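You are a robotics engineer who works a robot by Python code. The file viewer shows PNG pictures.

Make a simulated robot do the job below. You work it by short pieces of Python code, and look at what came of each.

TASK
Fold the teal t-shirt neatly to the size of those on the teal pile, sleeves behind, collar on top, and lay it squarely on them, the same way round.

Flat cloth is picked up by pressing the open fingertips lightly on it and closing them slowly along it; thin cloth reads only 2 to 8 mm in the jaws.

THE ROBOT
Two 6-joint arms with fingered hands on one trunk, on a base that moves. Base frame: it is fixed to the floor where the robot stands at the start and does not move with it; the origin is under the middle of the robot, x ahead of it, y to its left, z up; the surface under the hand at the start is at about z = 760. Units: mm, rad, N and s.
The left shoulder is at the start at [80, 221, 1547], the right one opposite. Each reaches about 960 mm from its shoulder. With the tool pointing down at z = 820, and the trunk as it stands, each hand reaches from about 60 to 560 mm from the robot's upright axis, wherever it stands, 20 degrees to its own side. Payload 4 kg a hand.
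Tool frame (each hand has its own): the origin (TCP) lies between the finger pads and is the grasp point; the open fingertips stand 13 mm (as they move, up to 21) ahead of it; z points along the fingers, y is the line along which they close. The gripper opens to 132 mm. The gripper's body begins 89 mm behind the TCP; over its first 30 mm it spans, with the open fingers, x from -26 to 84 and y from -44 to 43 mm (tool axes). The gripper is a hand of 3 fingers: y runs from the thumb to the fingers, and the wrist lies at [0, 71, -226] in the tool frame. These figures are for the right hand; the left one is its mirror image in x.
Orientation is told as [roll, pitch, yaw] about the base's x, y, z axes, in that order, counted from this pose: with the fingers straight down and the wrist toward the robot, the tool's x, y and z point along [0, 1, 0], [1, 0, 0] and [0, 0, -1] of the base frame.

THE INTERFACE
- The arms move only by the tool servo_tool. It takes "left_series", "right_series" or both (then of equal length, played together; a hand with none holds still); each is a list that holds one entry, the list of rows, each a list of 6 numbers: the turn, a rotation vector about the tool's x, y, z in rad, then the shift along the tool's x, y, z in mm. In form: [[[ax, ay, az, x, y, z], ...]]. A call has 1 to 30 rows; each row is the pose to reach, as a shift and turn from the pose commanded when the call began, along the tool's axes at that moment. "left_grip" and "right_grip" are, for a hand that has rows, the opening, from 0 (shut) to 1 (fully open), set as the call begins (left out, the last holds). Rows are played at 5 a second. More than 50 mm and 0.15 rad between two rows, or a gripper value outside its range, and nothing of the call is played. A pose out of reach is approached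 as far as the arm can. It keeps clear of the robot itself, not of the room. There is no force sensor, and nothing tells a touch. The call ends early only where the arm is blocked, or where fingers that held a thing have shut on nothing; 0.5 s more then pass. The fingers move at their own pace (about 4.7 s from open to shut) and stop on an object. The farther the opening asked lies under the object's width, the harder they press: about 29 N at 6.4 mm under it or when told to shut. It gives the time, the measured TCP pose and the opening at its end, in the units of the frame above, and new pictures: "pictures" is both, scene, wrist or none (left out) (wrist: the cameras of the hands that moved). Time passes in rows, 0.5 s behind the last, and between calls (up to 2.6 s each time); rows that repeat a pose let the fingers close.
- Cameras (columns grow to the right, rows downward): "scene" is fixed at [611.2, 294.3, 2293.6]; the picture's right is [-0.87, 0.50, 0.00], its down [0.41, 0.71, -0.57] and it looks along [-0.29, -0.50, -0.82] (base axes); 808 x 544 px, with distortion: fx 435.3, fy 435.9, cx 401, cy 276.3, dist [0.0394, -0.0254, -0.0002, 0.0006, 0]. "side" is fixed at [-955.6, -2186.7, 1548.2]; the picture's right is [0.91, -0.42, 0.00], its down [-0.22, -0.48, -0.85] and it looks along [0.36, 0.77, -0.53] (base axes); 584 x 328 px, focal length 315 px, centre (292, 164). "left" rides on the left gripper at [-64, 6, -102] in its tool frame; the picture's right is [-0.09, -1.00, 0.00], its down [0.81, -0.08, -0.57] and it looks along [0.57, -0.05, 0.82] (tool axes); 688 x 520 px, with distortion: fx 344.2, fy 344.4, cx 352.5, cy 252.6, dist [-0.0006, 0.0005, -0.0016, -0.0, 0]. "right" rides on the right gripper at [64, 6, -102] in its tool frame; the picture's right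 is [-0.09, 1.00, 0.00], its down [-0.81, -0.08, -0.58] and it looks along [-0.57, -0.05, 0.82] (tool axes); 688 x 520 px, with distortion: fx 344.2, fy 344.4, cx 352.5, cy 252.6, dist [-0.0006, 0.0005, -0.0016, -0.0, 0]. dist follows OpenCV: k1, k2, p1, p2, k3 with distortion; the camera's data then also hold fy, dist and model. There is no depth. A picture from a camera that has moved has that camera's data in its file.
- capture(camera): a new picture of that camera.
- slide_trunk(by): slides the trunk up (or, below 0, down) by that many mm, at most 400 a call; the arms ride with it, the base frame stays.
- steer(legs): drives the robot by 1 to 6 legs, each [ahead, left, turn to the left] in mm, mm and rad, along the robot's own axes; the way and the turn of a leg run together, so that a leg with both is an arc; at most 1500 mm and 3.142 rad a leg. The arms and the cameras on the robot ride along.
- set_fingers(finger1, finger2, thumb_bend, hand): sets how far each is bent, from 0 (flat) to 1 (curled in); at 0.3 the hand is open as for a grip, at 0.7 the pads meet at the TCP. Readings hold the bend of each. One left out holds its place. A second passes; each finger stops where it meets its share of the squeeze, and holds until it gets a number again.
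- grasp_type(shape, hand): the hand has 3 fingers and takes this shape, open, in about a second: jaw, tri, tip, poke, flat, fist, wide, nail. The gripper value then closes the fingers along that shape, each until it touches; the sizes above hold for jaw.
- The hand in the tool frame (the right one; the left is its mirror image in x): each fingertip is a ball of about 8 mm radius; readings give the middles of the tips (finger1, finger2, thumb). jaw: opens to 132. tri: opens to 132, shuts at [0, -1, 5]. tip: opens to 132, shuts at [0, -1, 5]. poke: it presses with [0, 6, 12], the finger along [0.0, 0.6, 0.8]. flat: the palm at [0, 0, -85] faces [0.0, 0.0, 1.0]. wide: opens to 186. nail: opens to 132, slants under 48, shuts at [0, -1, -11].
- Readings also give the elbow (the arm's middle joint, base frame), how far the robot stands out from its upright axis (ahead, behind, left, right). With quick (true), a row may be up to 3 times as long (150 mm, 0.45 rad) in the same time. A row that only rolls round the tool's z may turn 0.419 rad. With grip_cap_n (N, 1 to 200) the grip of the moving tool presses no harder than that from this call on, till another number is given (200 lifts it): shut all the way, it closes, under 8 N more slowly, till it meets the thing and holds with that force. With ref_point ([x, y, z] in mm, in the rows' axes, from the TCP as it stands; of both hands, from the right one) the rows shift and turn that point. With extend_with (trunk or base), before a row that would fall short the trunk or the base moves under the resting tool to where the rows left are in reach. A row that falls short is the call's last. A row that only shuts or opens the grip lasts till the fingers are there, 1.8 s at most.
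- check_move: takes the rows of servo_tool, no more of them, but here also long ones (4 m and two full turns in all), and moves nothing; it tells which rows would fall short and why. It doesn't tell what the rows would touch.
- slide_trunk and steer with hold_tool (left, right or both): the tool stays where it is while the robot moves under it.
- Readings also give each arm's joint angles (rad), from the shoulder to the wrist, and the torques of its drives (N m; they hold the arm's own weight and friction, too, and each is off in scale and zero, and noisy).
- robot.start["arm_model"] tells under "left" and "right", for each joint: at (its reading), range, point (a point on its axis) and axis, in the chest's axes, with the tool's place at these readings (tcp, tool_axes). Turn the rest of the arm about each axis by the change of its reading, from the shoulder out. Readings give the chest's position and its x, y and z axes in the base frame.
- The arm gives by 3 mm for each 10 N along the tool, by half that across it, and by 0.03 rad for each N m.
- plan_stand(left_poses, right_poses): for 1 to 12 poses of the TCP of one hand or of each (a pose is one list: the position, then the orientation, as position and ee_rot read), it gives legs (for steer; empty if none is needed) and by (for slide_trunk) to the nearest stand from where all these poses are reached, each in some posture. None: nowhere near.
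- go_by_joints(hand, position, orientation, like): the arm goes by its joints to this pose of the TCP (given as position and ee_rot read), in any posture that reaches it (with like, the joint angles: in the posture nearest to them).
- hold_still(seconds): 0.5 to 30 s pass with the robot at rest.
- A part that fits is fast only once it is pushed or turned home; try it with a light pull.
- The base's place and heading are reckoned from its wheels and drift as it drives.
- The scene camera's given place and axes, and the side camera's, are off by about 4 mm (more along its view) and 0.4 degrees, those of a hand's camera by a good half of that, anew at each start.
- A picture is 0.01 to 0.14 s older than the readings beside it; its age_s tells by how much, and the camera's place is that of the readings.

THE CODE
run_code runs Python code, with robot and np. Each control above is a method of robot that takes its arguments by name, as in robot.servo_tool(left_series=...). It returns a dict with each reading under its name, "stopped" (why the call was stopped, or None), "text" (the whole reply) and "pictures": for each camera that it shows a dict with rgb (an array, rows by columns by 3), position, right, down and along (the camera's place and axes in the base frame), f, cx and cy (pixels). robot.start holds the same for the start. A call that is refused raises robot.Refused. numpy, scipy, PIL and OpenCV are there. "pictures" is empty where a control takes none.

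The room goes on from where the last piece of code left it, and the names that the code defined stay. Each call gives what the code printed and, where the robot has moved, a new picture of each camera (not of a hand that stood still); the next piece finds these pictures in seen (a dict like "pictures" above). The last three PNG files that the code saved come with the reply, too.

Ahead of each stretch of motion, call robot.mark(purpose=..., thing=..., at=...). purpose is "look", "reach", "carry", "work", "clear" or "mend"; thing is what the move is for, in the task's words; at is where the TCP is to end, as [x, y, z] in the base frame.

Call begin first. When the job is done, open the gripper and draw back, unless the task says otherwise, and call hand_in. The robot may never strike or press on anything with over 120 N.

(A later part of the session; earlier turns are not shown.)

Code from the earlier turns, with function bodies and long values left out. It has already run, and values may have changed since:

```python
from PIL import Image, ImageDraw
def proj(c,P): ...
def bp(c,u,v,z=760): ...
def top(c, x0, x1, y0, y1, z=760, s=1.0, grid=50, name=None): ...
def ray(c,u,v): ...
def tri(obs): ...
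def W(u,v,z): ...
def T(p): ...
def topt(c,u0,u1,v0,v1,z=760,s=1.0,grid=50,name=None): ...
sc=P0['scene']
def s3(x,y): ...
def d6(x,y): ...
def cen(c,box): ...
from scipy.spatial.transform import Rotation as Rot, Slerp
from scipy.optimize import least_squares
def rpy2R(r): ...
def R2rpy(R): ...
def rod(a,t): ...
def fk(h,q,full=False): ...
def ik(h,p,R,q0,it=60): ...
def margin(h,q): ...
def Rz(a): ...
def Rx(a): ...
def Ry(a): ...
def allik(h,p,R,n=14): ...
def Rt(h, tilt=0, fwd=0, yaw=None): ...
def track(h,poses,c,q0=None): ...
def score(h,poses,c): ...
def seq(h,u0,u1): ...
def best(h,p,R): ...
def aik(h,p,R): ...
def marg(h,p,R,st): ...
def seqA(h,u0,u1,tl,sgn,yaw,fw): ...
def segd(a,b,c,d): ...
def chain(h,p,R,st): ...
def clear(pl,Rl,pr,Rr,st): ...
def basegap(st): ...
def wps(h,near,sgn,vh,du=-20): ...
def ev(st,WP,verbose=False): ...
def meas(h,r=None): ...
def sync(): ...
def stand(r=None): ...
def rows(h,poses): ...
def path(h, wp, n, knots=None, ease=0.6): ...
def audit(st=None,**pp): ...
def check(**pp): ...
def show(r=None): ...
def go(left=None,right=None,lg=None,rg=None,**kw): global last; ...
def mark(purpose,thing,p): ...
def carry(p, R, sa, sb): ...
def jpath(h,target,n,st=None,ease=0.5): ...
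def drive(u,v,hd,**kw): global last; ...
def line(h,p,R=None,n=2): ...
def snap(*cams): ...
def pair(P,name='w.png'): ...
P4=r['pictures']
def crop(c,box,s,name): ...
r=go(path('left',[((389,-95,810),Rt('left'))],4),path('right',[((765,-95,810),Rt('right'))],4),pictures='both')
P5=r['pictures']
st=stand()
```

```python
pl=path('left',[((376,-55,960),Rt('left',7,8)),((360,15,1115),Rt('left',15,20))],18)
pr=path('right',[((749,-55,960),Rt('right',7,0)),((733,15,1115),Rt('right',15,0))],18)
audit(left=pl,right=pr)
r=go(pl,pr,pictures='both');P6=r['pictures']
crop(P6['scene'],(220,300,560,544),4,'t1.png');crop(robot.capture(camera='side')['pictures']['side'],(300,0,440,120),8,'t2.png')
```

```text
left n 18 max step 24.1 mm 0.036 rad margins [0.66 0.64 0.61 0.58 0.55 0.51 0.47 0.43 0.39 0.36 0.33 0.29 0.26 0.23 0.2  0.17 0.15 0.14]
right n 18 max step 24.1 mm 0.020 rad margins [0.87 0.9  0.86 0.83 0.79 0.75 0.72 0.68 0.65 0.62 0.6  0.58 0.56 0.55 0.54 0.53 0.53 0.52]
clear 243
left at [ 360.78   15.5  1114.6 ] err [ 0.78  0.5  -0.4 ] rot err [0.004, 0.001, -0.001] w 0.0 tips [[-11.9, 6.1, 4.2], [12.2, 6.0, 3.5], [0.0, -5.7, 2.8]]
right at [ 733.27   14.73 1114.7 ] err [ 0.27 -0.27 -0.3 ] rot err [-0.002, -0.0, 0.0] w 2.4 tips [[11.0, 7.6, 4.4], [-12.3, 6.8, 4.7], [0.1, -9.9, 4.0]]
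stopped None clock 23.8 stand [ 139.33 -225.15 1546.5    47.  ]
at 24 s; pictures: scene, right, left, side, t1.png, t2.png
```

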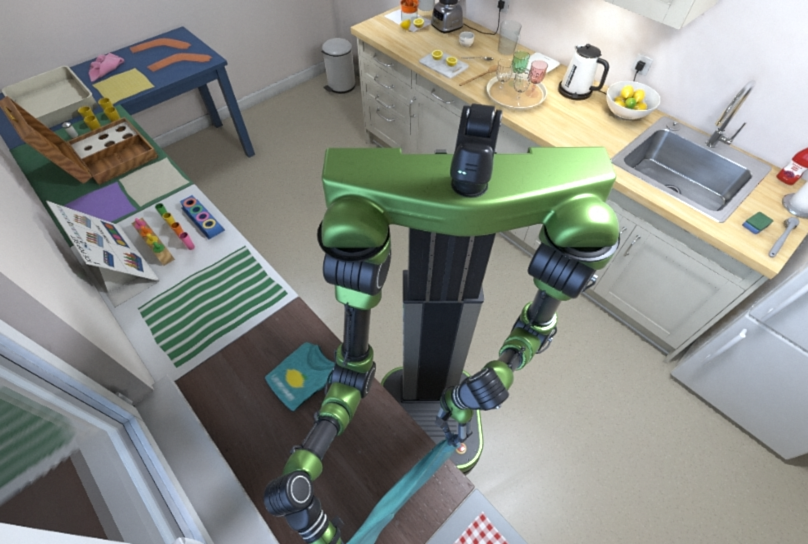

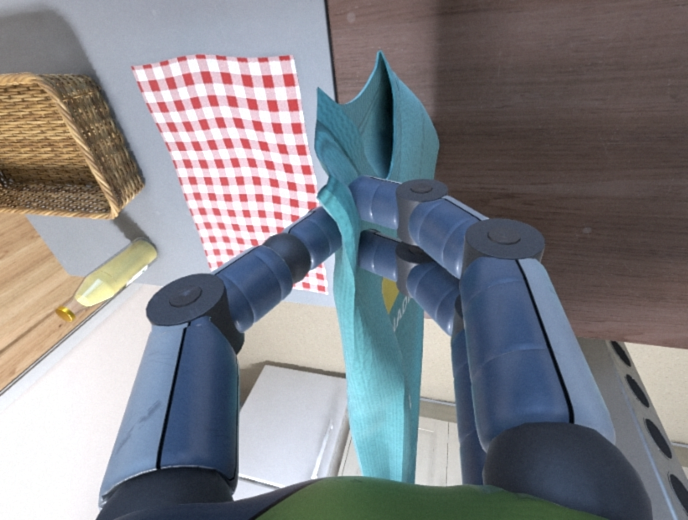

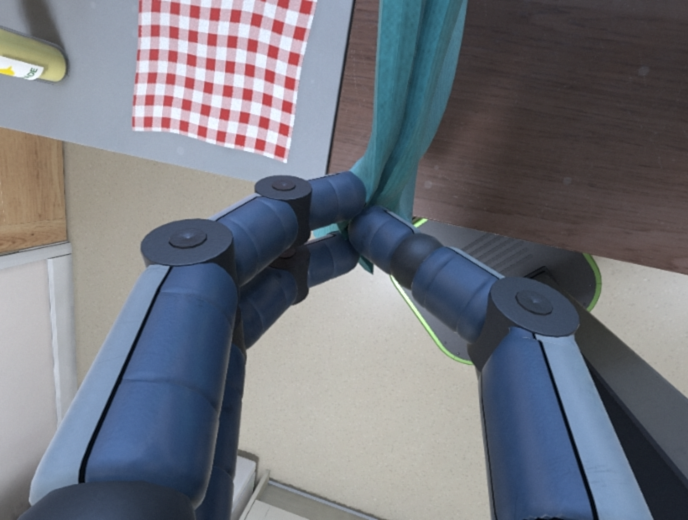

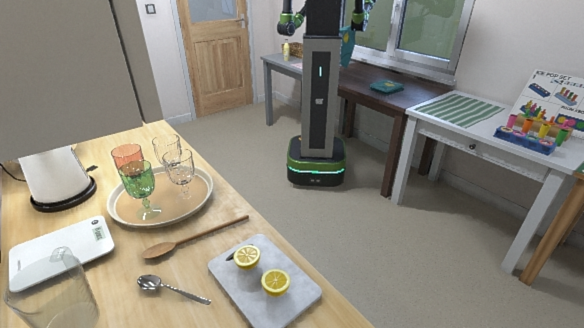

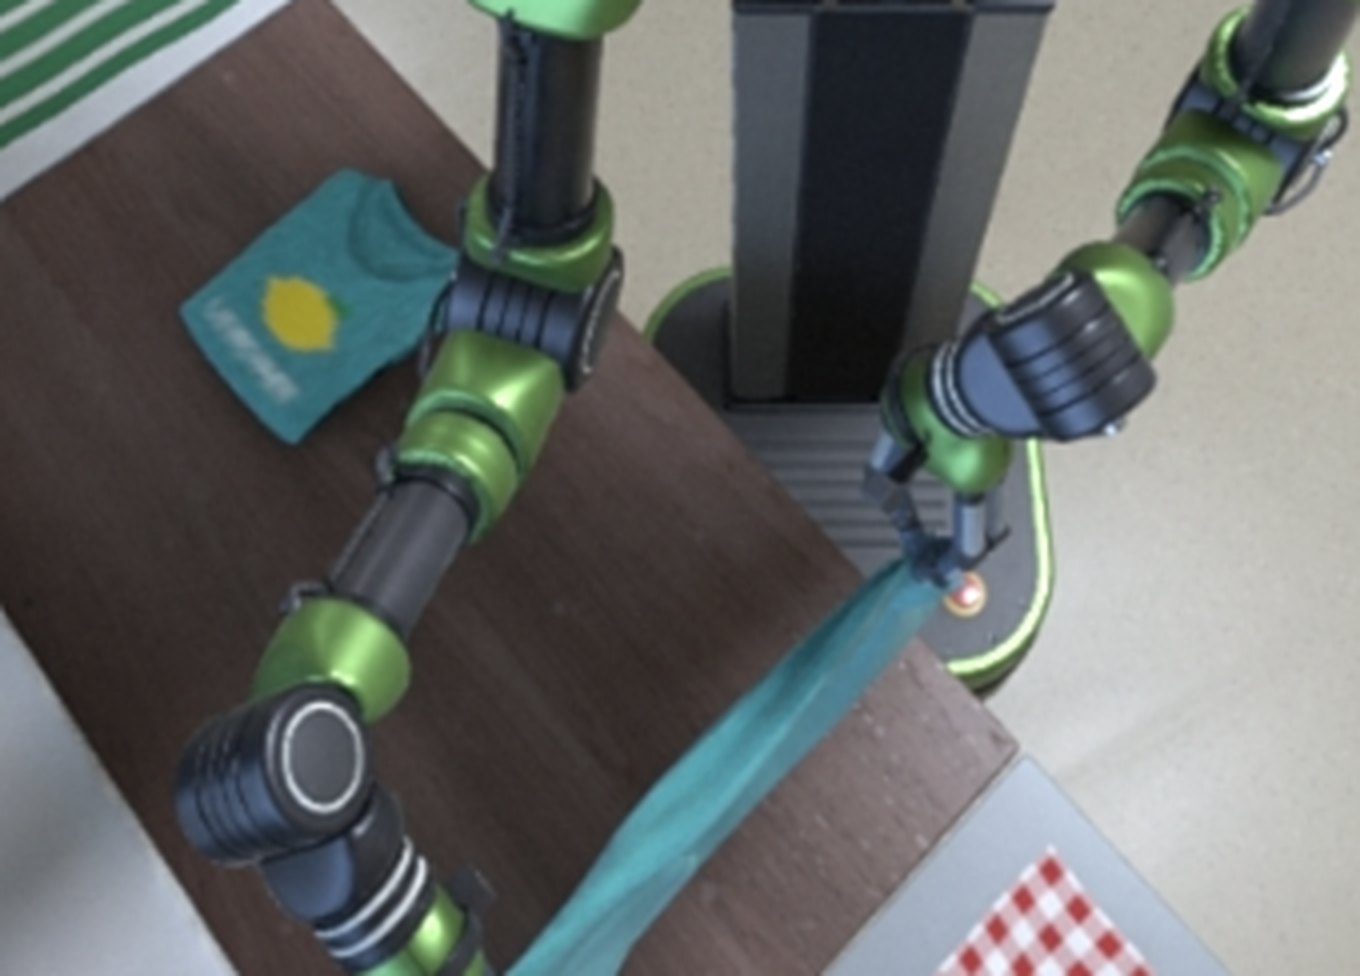

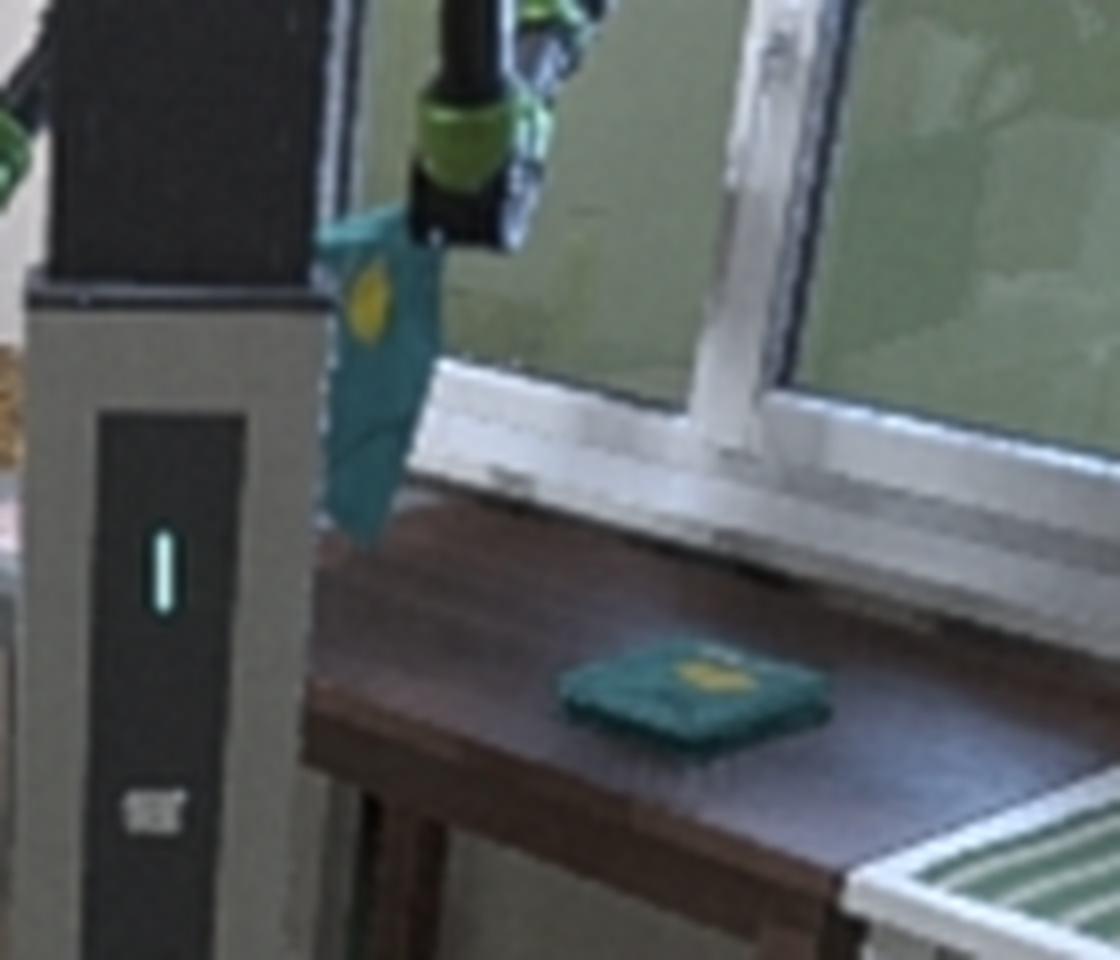

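```python
mark('work','teal t-shirt, lay face down with the left side folded',(362,-342,784))
wp=[(-30,1097,15,18),(-135,992,17,10),(-190,938,18,7)]
pl=path('left',[((362,v,z),Rt('left',t,f)) for v,z,t,f in wp],15,ease=0.4)
pr=path('right',[((735,v,z),Rt('right',t,0)) for v,z,t,f in wp],15,ease=0.4)
audit(left=pl,right=pr)
r=go(pl,pr,pictures='both');P7=r['pictures']
topt(P7['scene'],280,880,-500,150,z=762,s=1.6,name='t1.png')
```

```text
left n 15 max step 23.1 mm 0.022 rad margins [0.16 0.18 0.2  0.22 0.26 0.3  0.36 0.4  0.44 0.47 0.51 0.54 0.57 0.55 0.53]
right n 15 max step 23.1 mm 0.005 rad margins [0.51 0.5  0.48 0.48 0.47 0.47 0.47 0.48 0.47 0.47 0.46 0.45 0.44 0.44 0.43]
clear 132
left at [ 363.49 -190.82  938.3 ] err [ 1.49 -0.82  0.3 ] rot err [-0.003, -0.004, -0.002] w 0.0 tips [[-11.9, 6.1, 4.2], [12.2, 6.0, 3.5], [0.0, -5.7, 2.8]]
right at [ 736.16 -190.29  937.6 ] err [ 1.16 -0.29 -0.4 ] rot err [-0.002, -0.0, 0.002] w 2.4 tips [[12.5, 7.6, 3.4], [-12.3, 6.8, 4.7], [0.1, -9.9, 4.0]]
stopped None clock 27.9 stand [ 139.45 -226.51 1546.6    47.  ]
at 28 s; pictures: scene, right, left, side, t1.png
```

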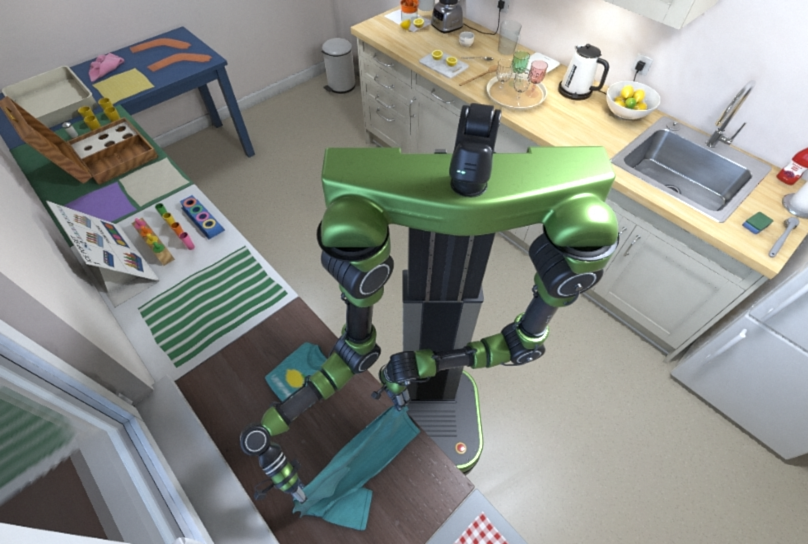

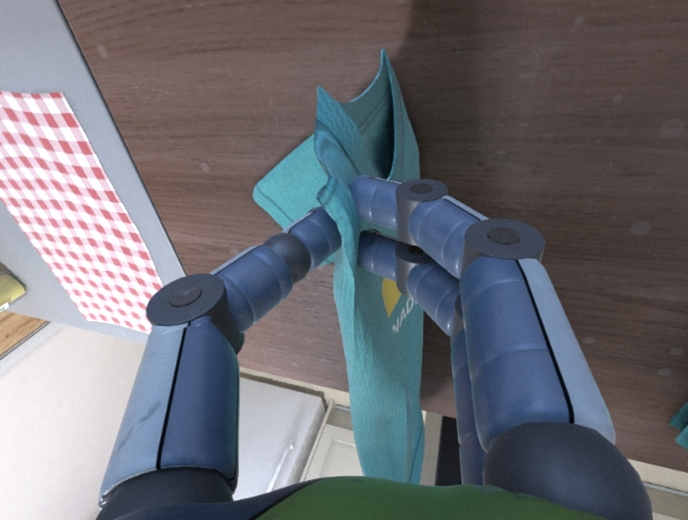

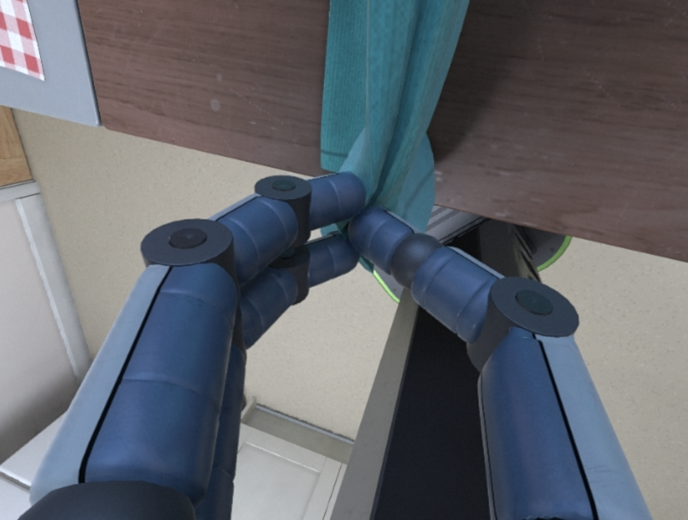

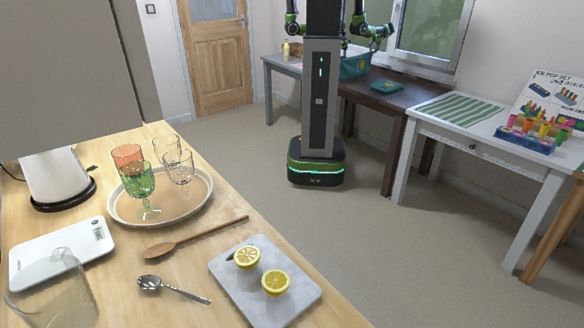

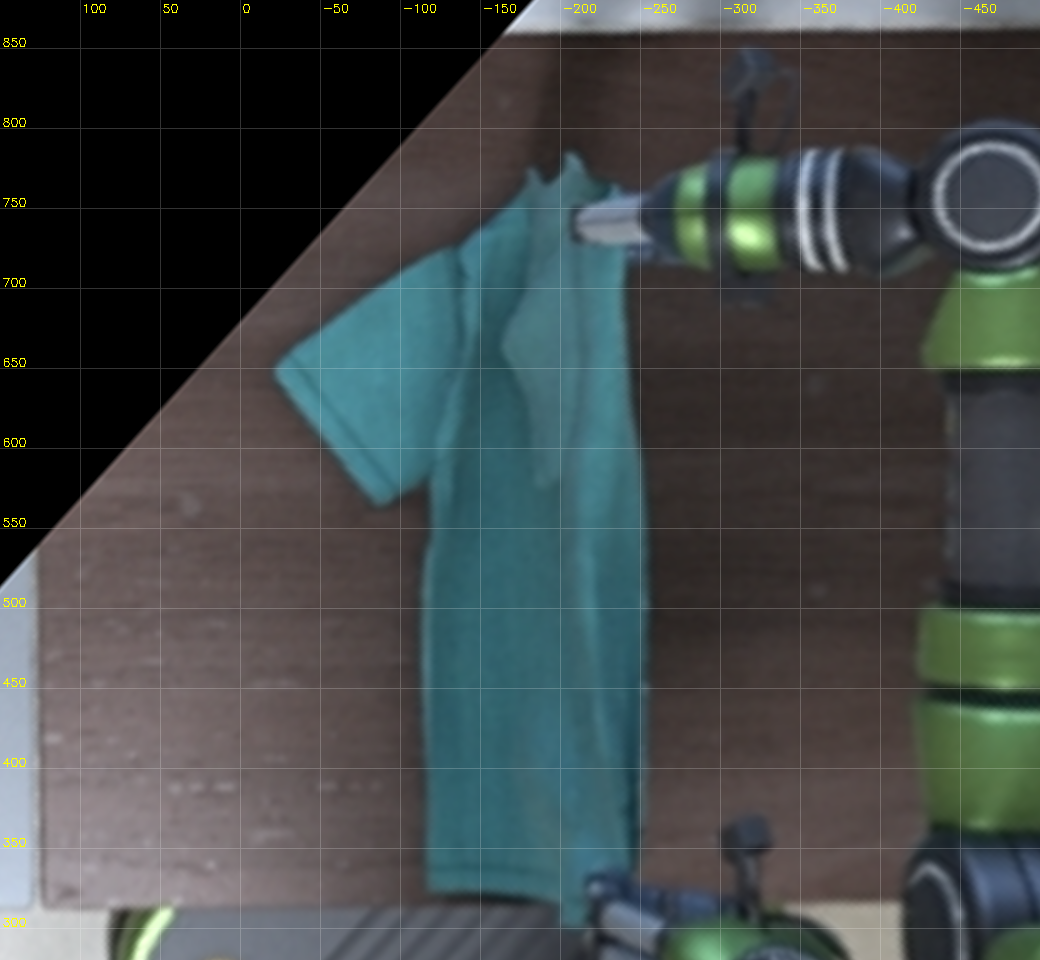

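```python
for tl_,tr_ in [(20,20),(10,20),(0,20),(10,10),(0,10)]:
    pl=path('left',[((363,-262,862),Rt('left',(18+tl_)/2,3)),((364,-320,805),Rt('left',tl_,0)),((364,-345,784),Rt('left',tl_,0))],14,ease=0.6)
    pr=path('right',[((736,-262,862),Rt('right',(18+tr_)/2,0)),((738,-320,805),Rt('right',tr_,0)),((738,-345,784),Rt('right',tr_,0))],14,ease=0.6)
    print(tl_,tr_,[round(clear(*a,*b,stand())) for a,b in zip(pl,pr)]);check(left=pl,right=pr)
```

```text
20 20 [132, 129, 126, 123, 121, 123, 129, 141, 156, 174, 193, 212, 230, 245]
every row is in reach
left fingertips at the last pose, as now bent (base frame): [[441.0, -250.0, 781.0], [417.0, -255.0, 782.0], [431.0, -264.0, 779.0]]
right fingertips at the last pose, as now bent (base frame): [[809.0, -182.0, 777.0], [785.0, -187.0, 776.0], [794.0, -169.0, 784.0]]
10 20 [133, 132, 131, 130, 131, 135, 142, 154, 170, 187, 206, 224, 241, 256]
every row is in reach
left fingertips at the last pose, as now bent (base frame): [[441.0, -250.0, 780.0], [417.0, -256.0, 781.0], [431.0, -265.0, 780.0]]
right fingertips at the last pose, as now bent (base frame): [[809.0, -182.0, 777.0], [785.0, -187.0, 776.0], [794.0, -169.0, 784.0]]
0 20 [134, 134, 135, 138, 142, 148, 158, 172, 190, 210, 231, 247, 263, 278]
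every row is in reach
left fingertips at the last pose, as now bent (base frame): [[441.0, -251.0, 779.0], [417.0, -256.0, 780.0], [432.0, -265.0, 781.0]]
right fingertips at the last pose, as now bent (base frame): [[809.0, -182.0, 777.0], [785.0, -187.0, 776.0], [794.0, -169.0, 784.0]]
10 10 [132, 131, 130, 128, 128, 129, 134, 143, 154, 166, 178, 191, 202, 211]
every row is in reach
left fingertips at the last pose, as now bent (base frame): [[441.0, -250.0, 780.0], [417.0, -256.0, 781.0], [431.0, -265.0, 780.0]]
right fingertips at the last pose, as now bent (base frame): [[809.0, -183.0, 778.0], [785.0, -188.0, 777.0], [794.0, -169.0, 782.0]]
0 10 [133, 134, 134, 136, 138, 143, 150, 161, 174, 188, 202, 213, 223, 230]
every row is in reach
left fingertips at the last pose, as now bent (base frame): [[441.0, -251.0, 779.0], [417.0, -256.0, 780.0], [432.0, -265.0, 781.0]]
right fingertips at the last pose, as now bent (base frame): [[809.0, -183.0, 778.0], [785.0, -188.0, 777.0], [794.0, -169.0, 782.0]]
at 30 s; pictures: scene, side
```

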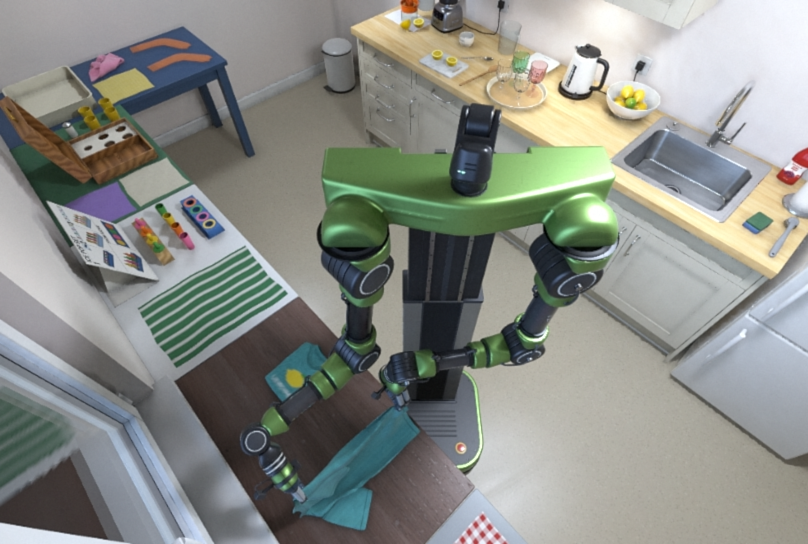

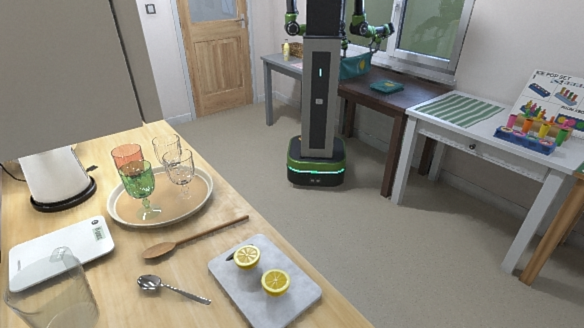

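```python
pl=path('left',[((363,-262,862),Rt('left',11,3)),((364,-320,805),Rt('left',12,0)),((364,-345,784),Rt('left',15,0))],14,ease=0.6)
pr=path('right',[((736,-262,862),Rt('right',19,0)),((738,-320,805),Rt('right',20,0)),((738,-345,784),Rt('right',20,0))],14,ease=0.6)
r=go(pl,pr,pictures='both');P8=r['pictures']
topt(P8['scene'],280,880,-500,150,z=762,s=1.6,name='t1.png')
```

```text
left at [ 365.36 -346.08  784.  ] err [ 1.36 -1.08  0.  ] rot err [-0.002, 0.003, -0.003] w 0.0 tips [[-11.9, 6.1, 4.2], [12.2, 6.0, 3.5], [0.1, -5.7, 1.9]]
right at [ 739.55 -344.66  782.7 ] err [ 1.55  0.34 -1.3 ] rot err [-0.0, -0.0, 0.002] w 2.4 tips [[11.3, 7.1, 3.4], [-12.3, 6.8, 4.7], [0.1, -9.9, 4.0]]
stopped None clock 33.8 stand [ 140.37 -227.93 1546.5    47.  ]
at 34 s; pictures: scene, right, left, side, t1.png
```

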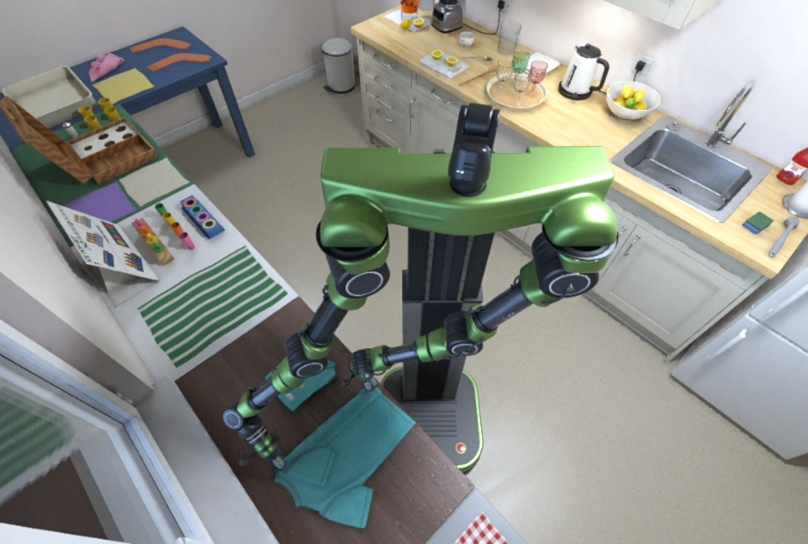

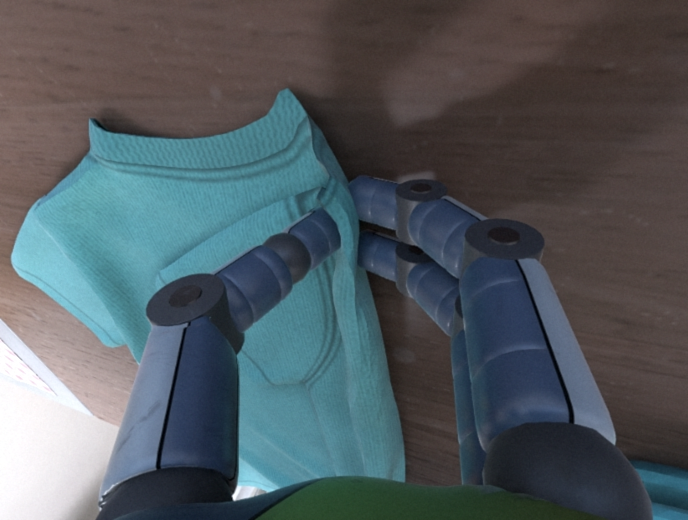

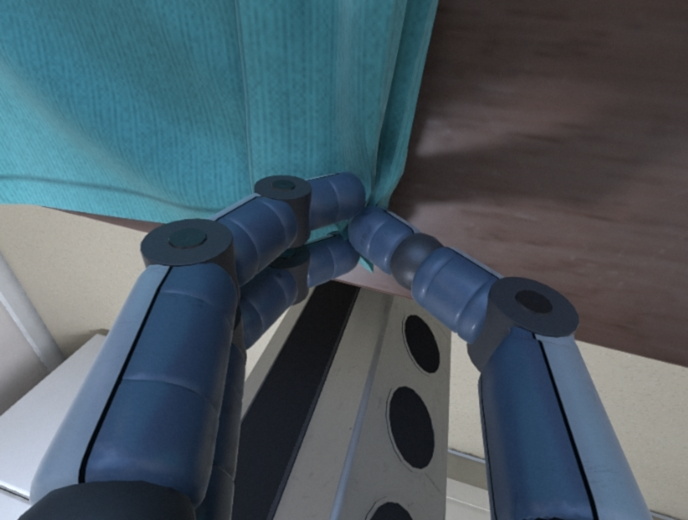

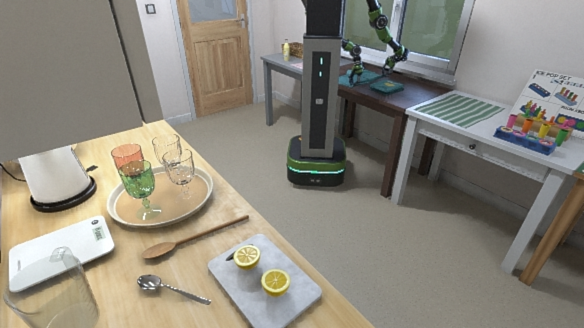

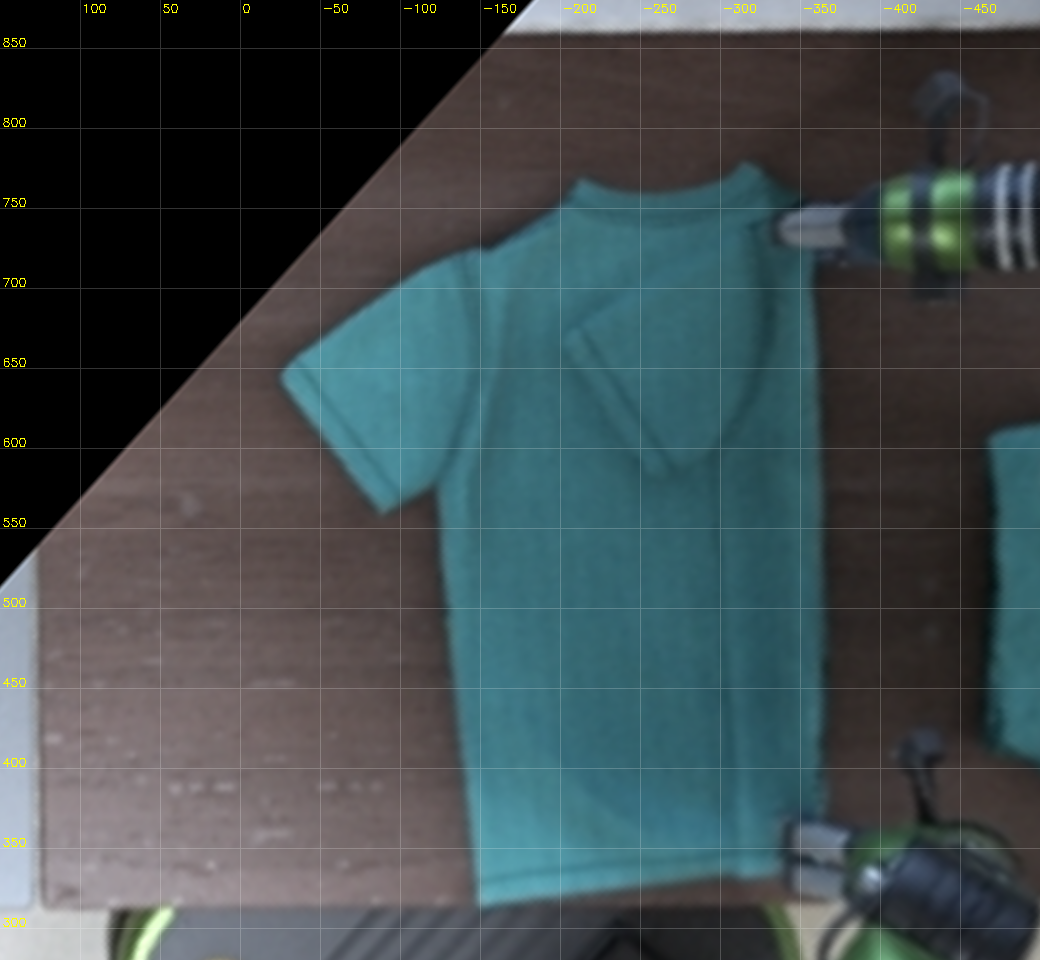

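```python
pl=line('left',(374,-346,783),n=4);pr=line('right',(747,-366,783),Rt('right',15),n=4)
audit(left=pl,right=pr)
r=go(pl,pr)
mark('clear','teal t-shirt',(374,-360,784))
pl=line('left',(374,-358,784),n=6);pr=line('right',(747,-378,785),Rt('right',13),n=6)
audit(left=pl,right=pr)
r=go(pl,pr,lg=34,rg=34,pictures='both');P9=r['pictures']
topt(P9['scene'],280,880,-500,150,z=762,s=1.6,name='t1.png')
```

```text
left n 4 max step 2.5 mm 0.000 rad margins [0.3  0.3  0.3  0.28]
right n 4 max step 5.7 mm 0.022 rad margins [0.17 0.18 0.19 0.2 ]
clear 242
left at [ 375.32 -346.41  782.6 ] err [ 1.32 -0.41 -0.4 ] rot err [-0.002, 0.003, -0.003] w 0.0 tips [[-11.9, 6.1, 4.2], [12.2, 6.0, 3.5], [0.1, -5.7, 1.9]]
right at [ 748.33 -365.92  782.  ] err [ 1.33  0.08 -1.  ] rot err [0.002, 0.002, 0.003] w 2.4 tips [[11.3, 7.1, 3.4], [-12.3, 6.8, 4.7], [0.1, -9.9, 4.0]]
stopped None clock 35.1 stand [ 140.42 -228.15 1546.5    47.  ]
left n 6 max step 2.0 mm 0.000 rad margins [0.27 0.26 0.24 0.23 0.22 0.21]
right n 6 max step 2.0 mm 0.006 rad margins [0.21 0.22 0.23 0.24 0.25 0.26]
clear 233
left at [ 375.21 -358.66  783.4 ] err [ 1.21 -0.66 -0.6 ] rot err [-0.002, 0.003, -0.003] w 34.6 tips [[-11.8, 24.5, 5.2], [11.5, 24.7, 5.1], [0.0, -25.9, 4.1]]
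right at [ 748.22 -377.66  783.8 ] err [ 1.22  0.34 -1.2 ] rot err [0.007, 0.002, 0.003] w 34.6 tips [[12.1, 25.2, 4.9], [-12.3, 25.4, 5.8], [-0.3, -26.4, 4.1]]
stopped None clock 37.1 stand [ 140.44 -228.05 1546.5    47.  ]
at 37 s; pictures: scene, right, left, side, t1.png
```

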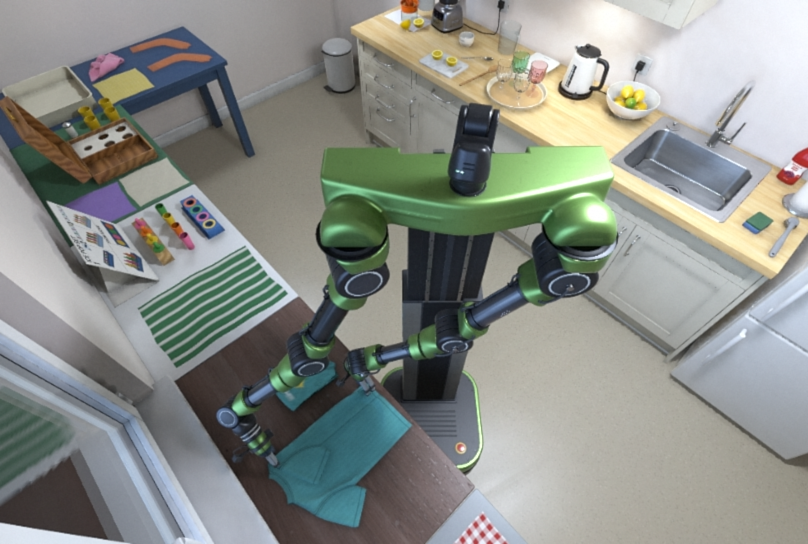

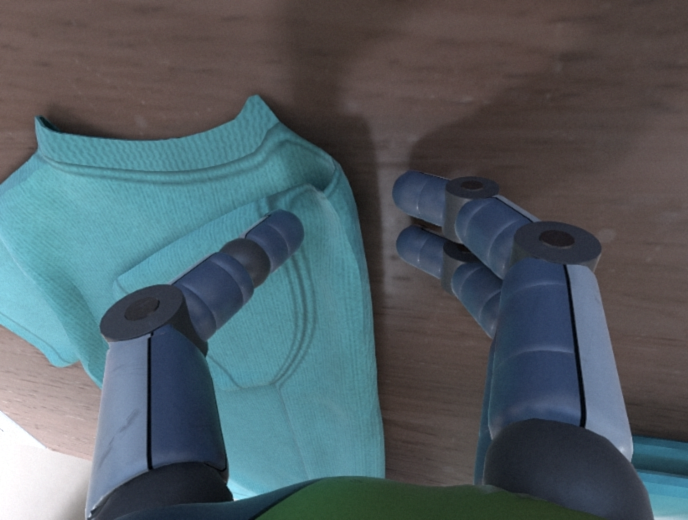

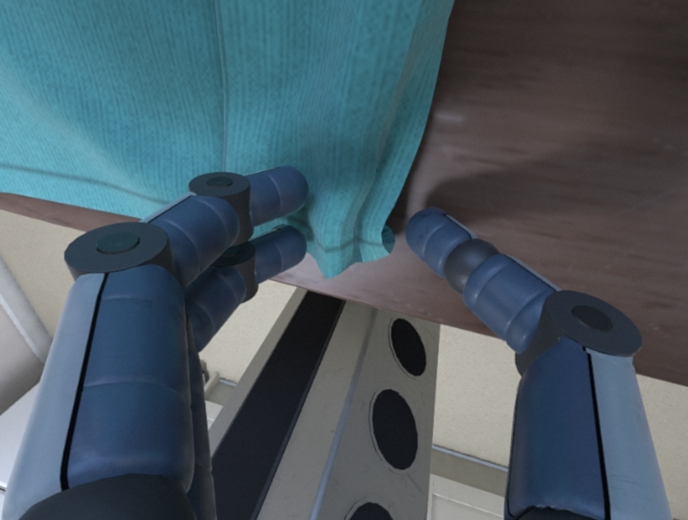

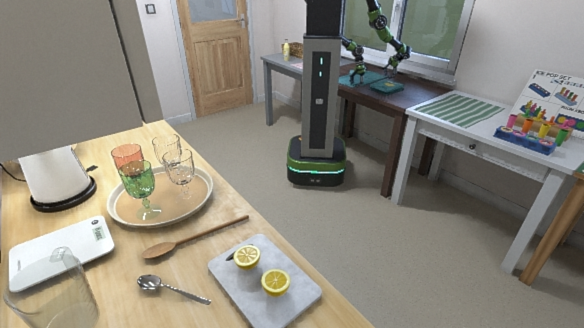

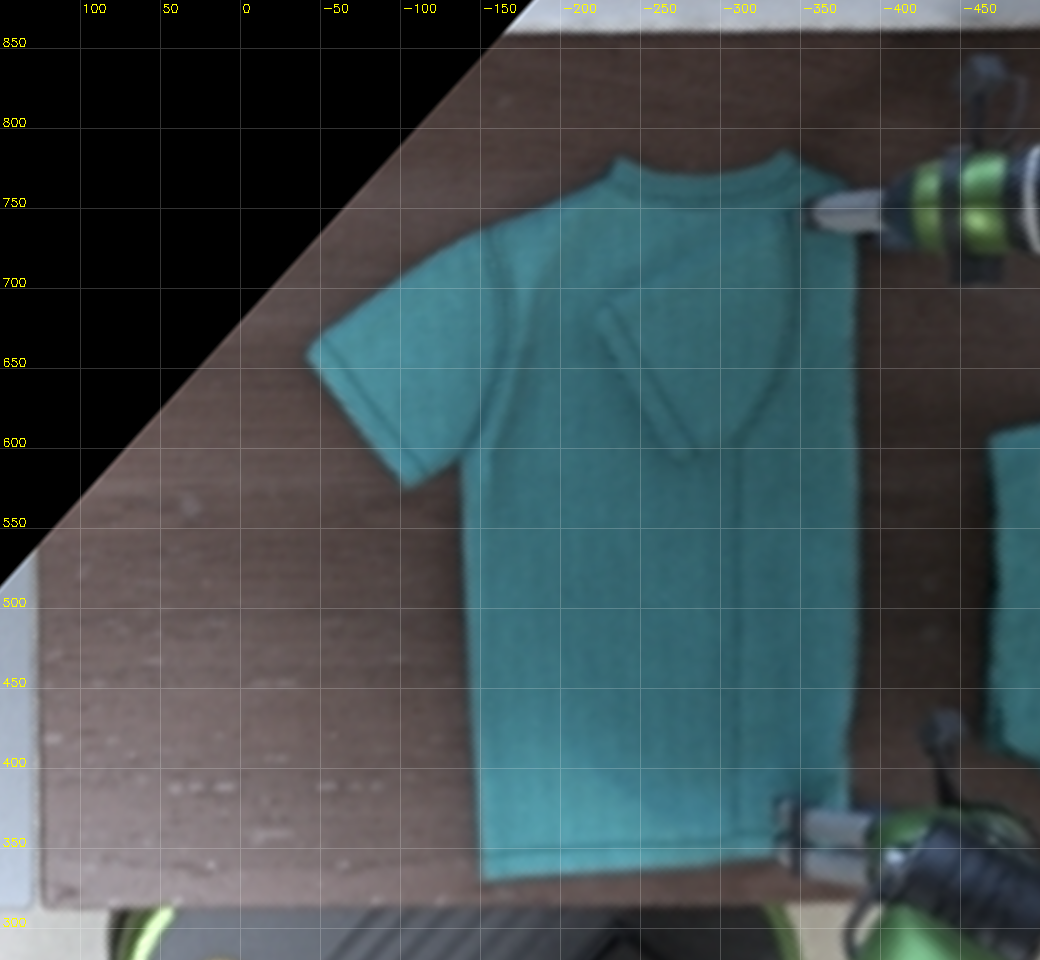

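```python
crop(P9['left'],(200,100,480,320),5,'t1.png')
topt(P9['left'],300,460,-450,-200,z=770,s=4,name='t2.png',grid=25)
topt(P9['right'],550,830,-450,-100,z=770,s=3,name='t3.png',grid=25)
```

```text
at 37 s; pictures: t1.png, t2.png, t3.png
```

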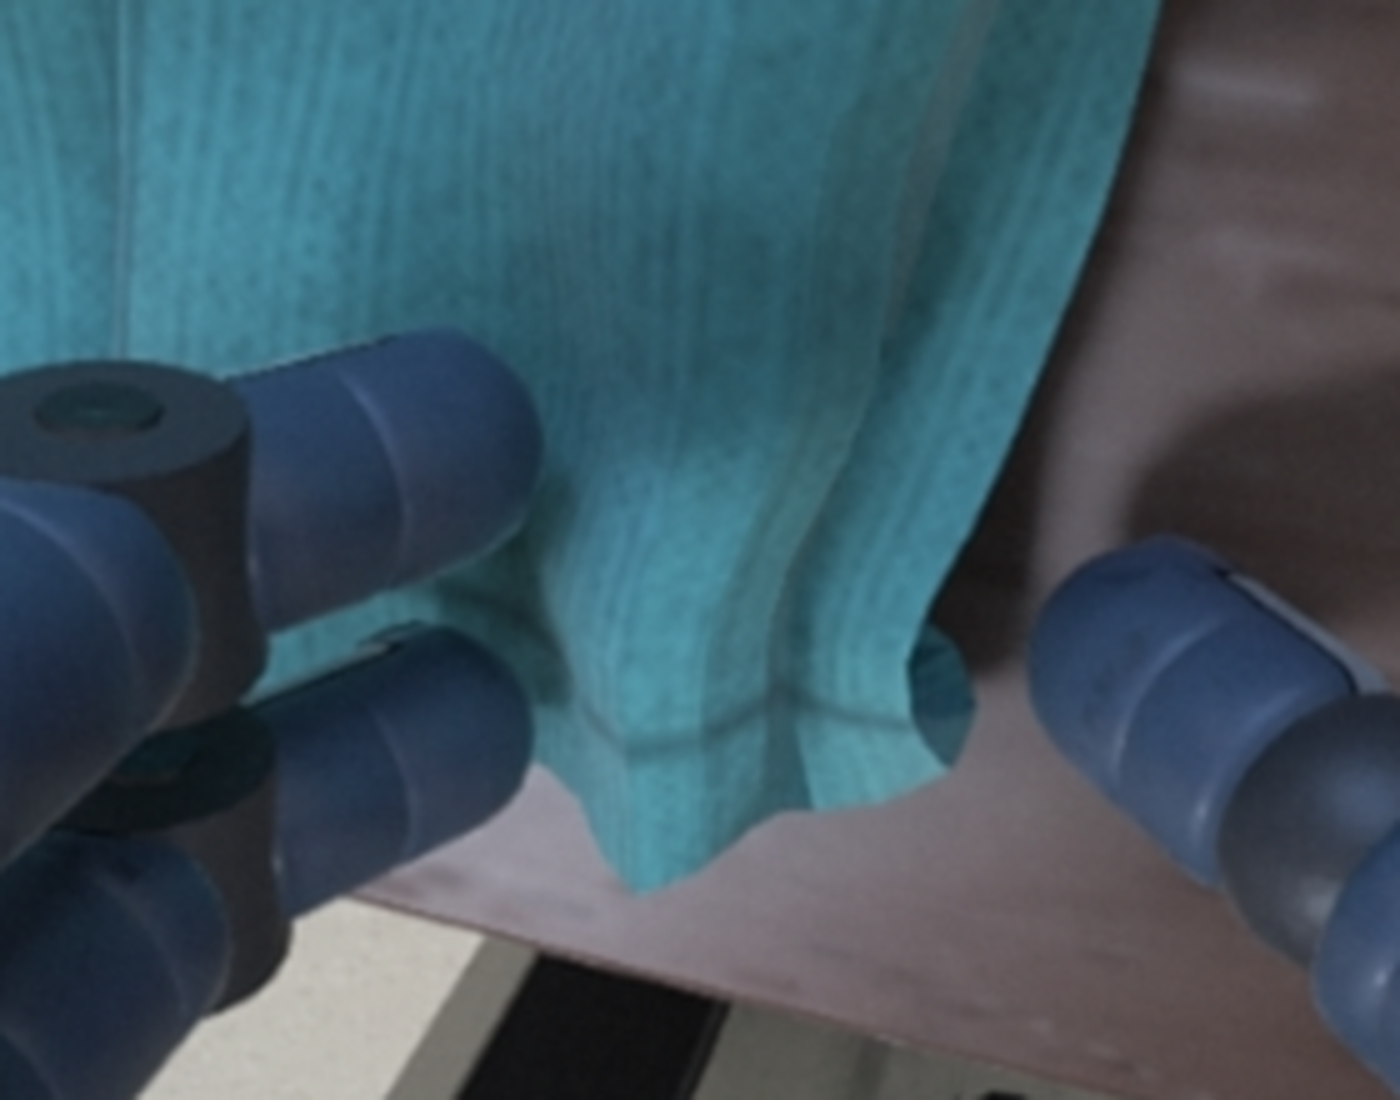

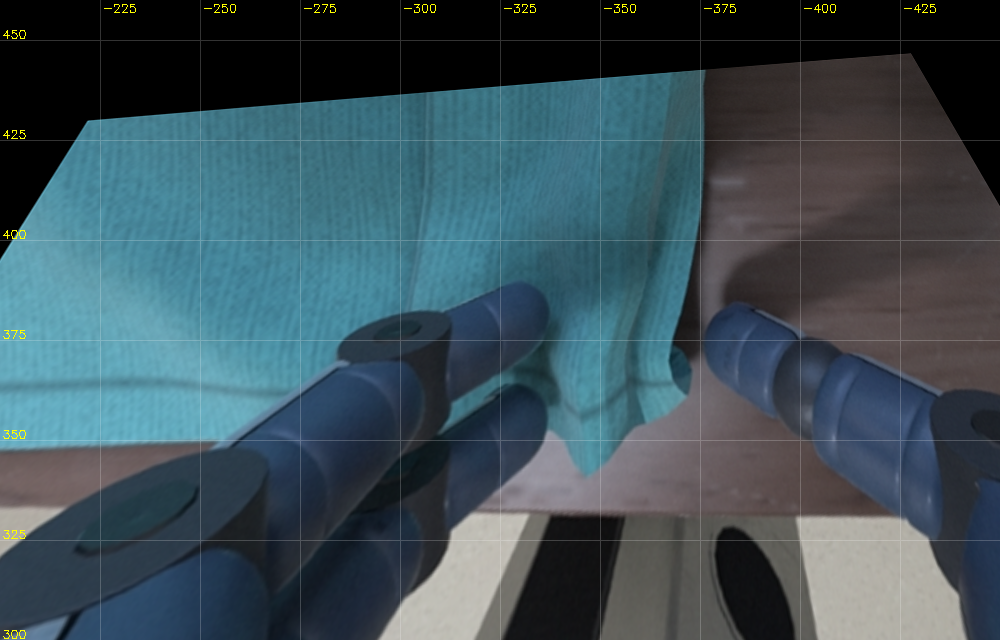

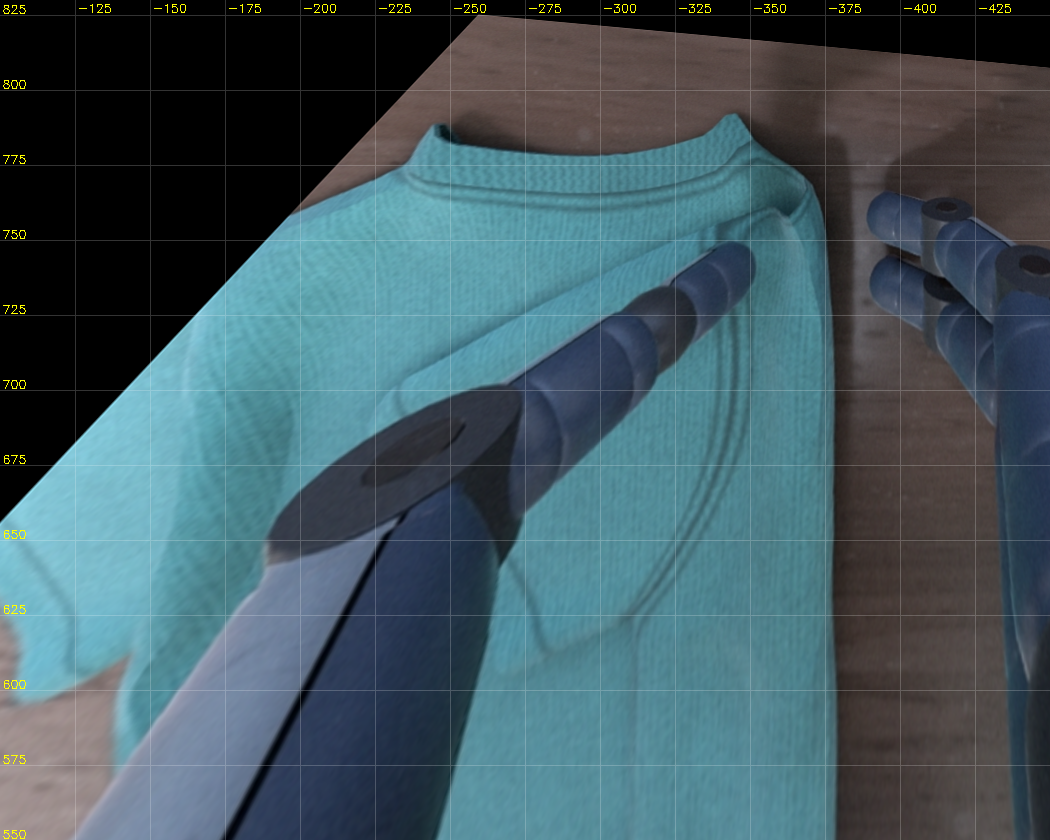

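```python
# align the scene camera with the hand cameras
sp=[(806,-137),(808,-246),(620,-360),(606,-400),(355,-30),(358,-362),(660,-193)]
tp=[(814,-134),(814,-240),(630,-351),(612,-389),(366,-23),(363,-351),(669,-187)]
px=np.array([proj(sc,W(*p,760)) for p in sp])
def adj(c,x):
    d=dict(c);Rr=Rot.from_rotvec(x[:3]).as_matrix()
    for k in ('right','down','along'):d[k]=Rr@c[k]
    d['position']=c['position']+x[3:6];return d
f=lambda x:np.r_[(proj(adj(sc,x),np.array([W(*p,762) for p in tp]))-px).ravel(),x[:3]/0.01*0.4,x[3:]/8*0.4]
XS=least_squares(f,np.zeros(6),x_scale=[.001]*3+[1]*3).x;print(XS*[1000,1000,1000,1,1,1],f(XS))
def SC(P): return adj(P['scene'],XS)
mark('work','teal t-shirt, smooth the fold',(372,-392,781))
pl=path('left',[((372,-366,782),Rt('left',5)),((372,-392,782),Rt('left',3))],6,ease=0.3)
pr=path('right',[((745,-381,800),Rt('right',11)),((738,-372,835),Rt('right',8))],6,ease=0.3)
audit(left=pl,right=pr)
r=go(pl,pr,pictures='both');P10=r['pictures']
topt(SC(P10),280,880,-500,150,z=764,s=1.6,name='t1.png')
```

```text
[ 6.   -2.87 -8.33  5.24 -2.4  -4.72] [-0.43 -0.43  0.3  -0.04 -0.61  0.87  0.56  0.41 -0.22 -0.29  0.84 -0.59 -0.35  0.12  0.24 -0.11 -0.33  0.26 -0.12 -0.24]
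left n 6 max step 6.6 mm 0.097 rad margins [0.31 0.34 0.32 0.28 0.25 0.22]
right n 6 max step 9.9 mm 0.020 rad margins [0.39 0.44 0.42 0.4  0.38 0.37]
clear 181
left at [ 373.4  -392.76  781.5 ] err [ 1.4  -0.76 -0.5 ] rot err [0.004, 0.002, -0.003] w 34.6 tips [[-11.8, 24.5, 5.2], [12.3, 26.2, 4.6], [0.0, -25.9, 4.1]]
right at [ 739.18 -372.21  834.4 ] err [ 1.18 -0.21 -0.6 ] rot err [0.001, 0.0, 0.0] w 34.6 tips [[12.1, 25.2, 4.9], [-12.3, 25.4, 5.8], [-0.3, -26.4, 4.1]]
stopped None clock 38.7 stand [ 140.13 -228.09 1546.5    47.  ]
at 39 s; pictures: scene, right, left, side, t1.png
```

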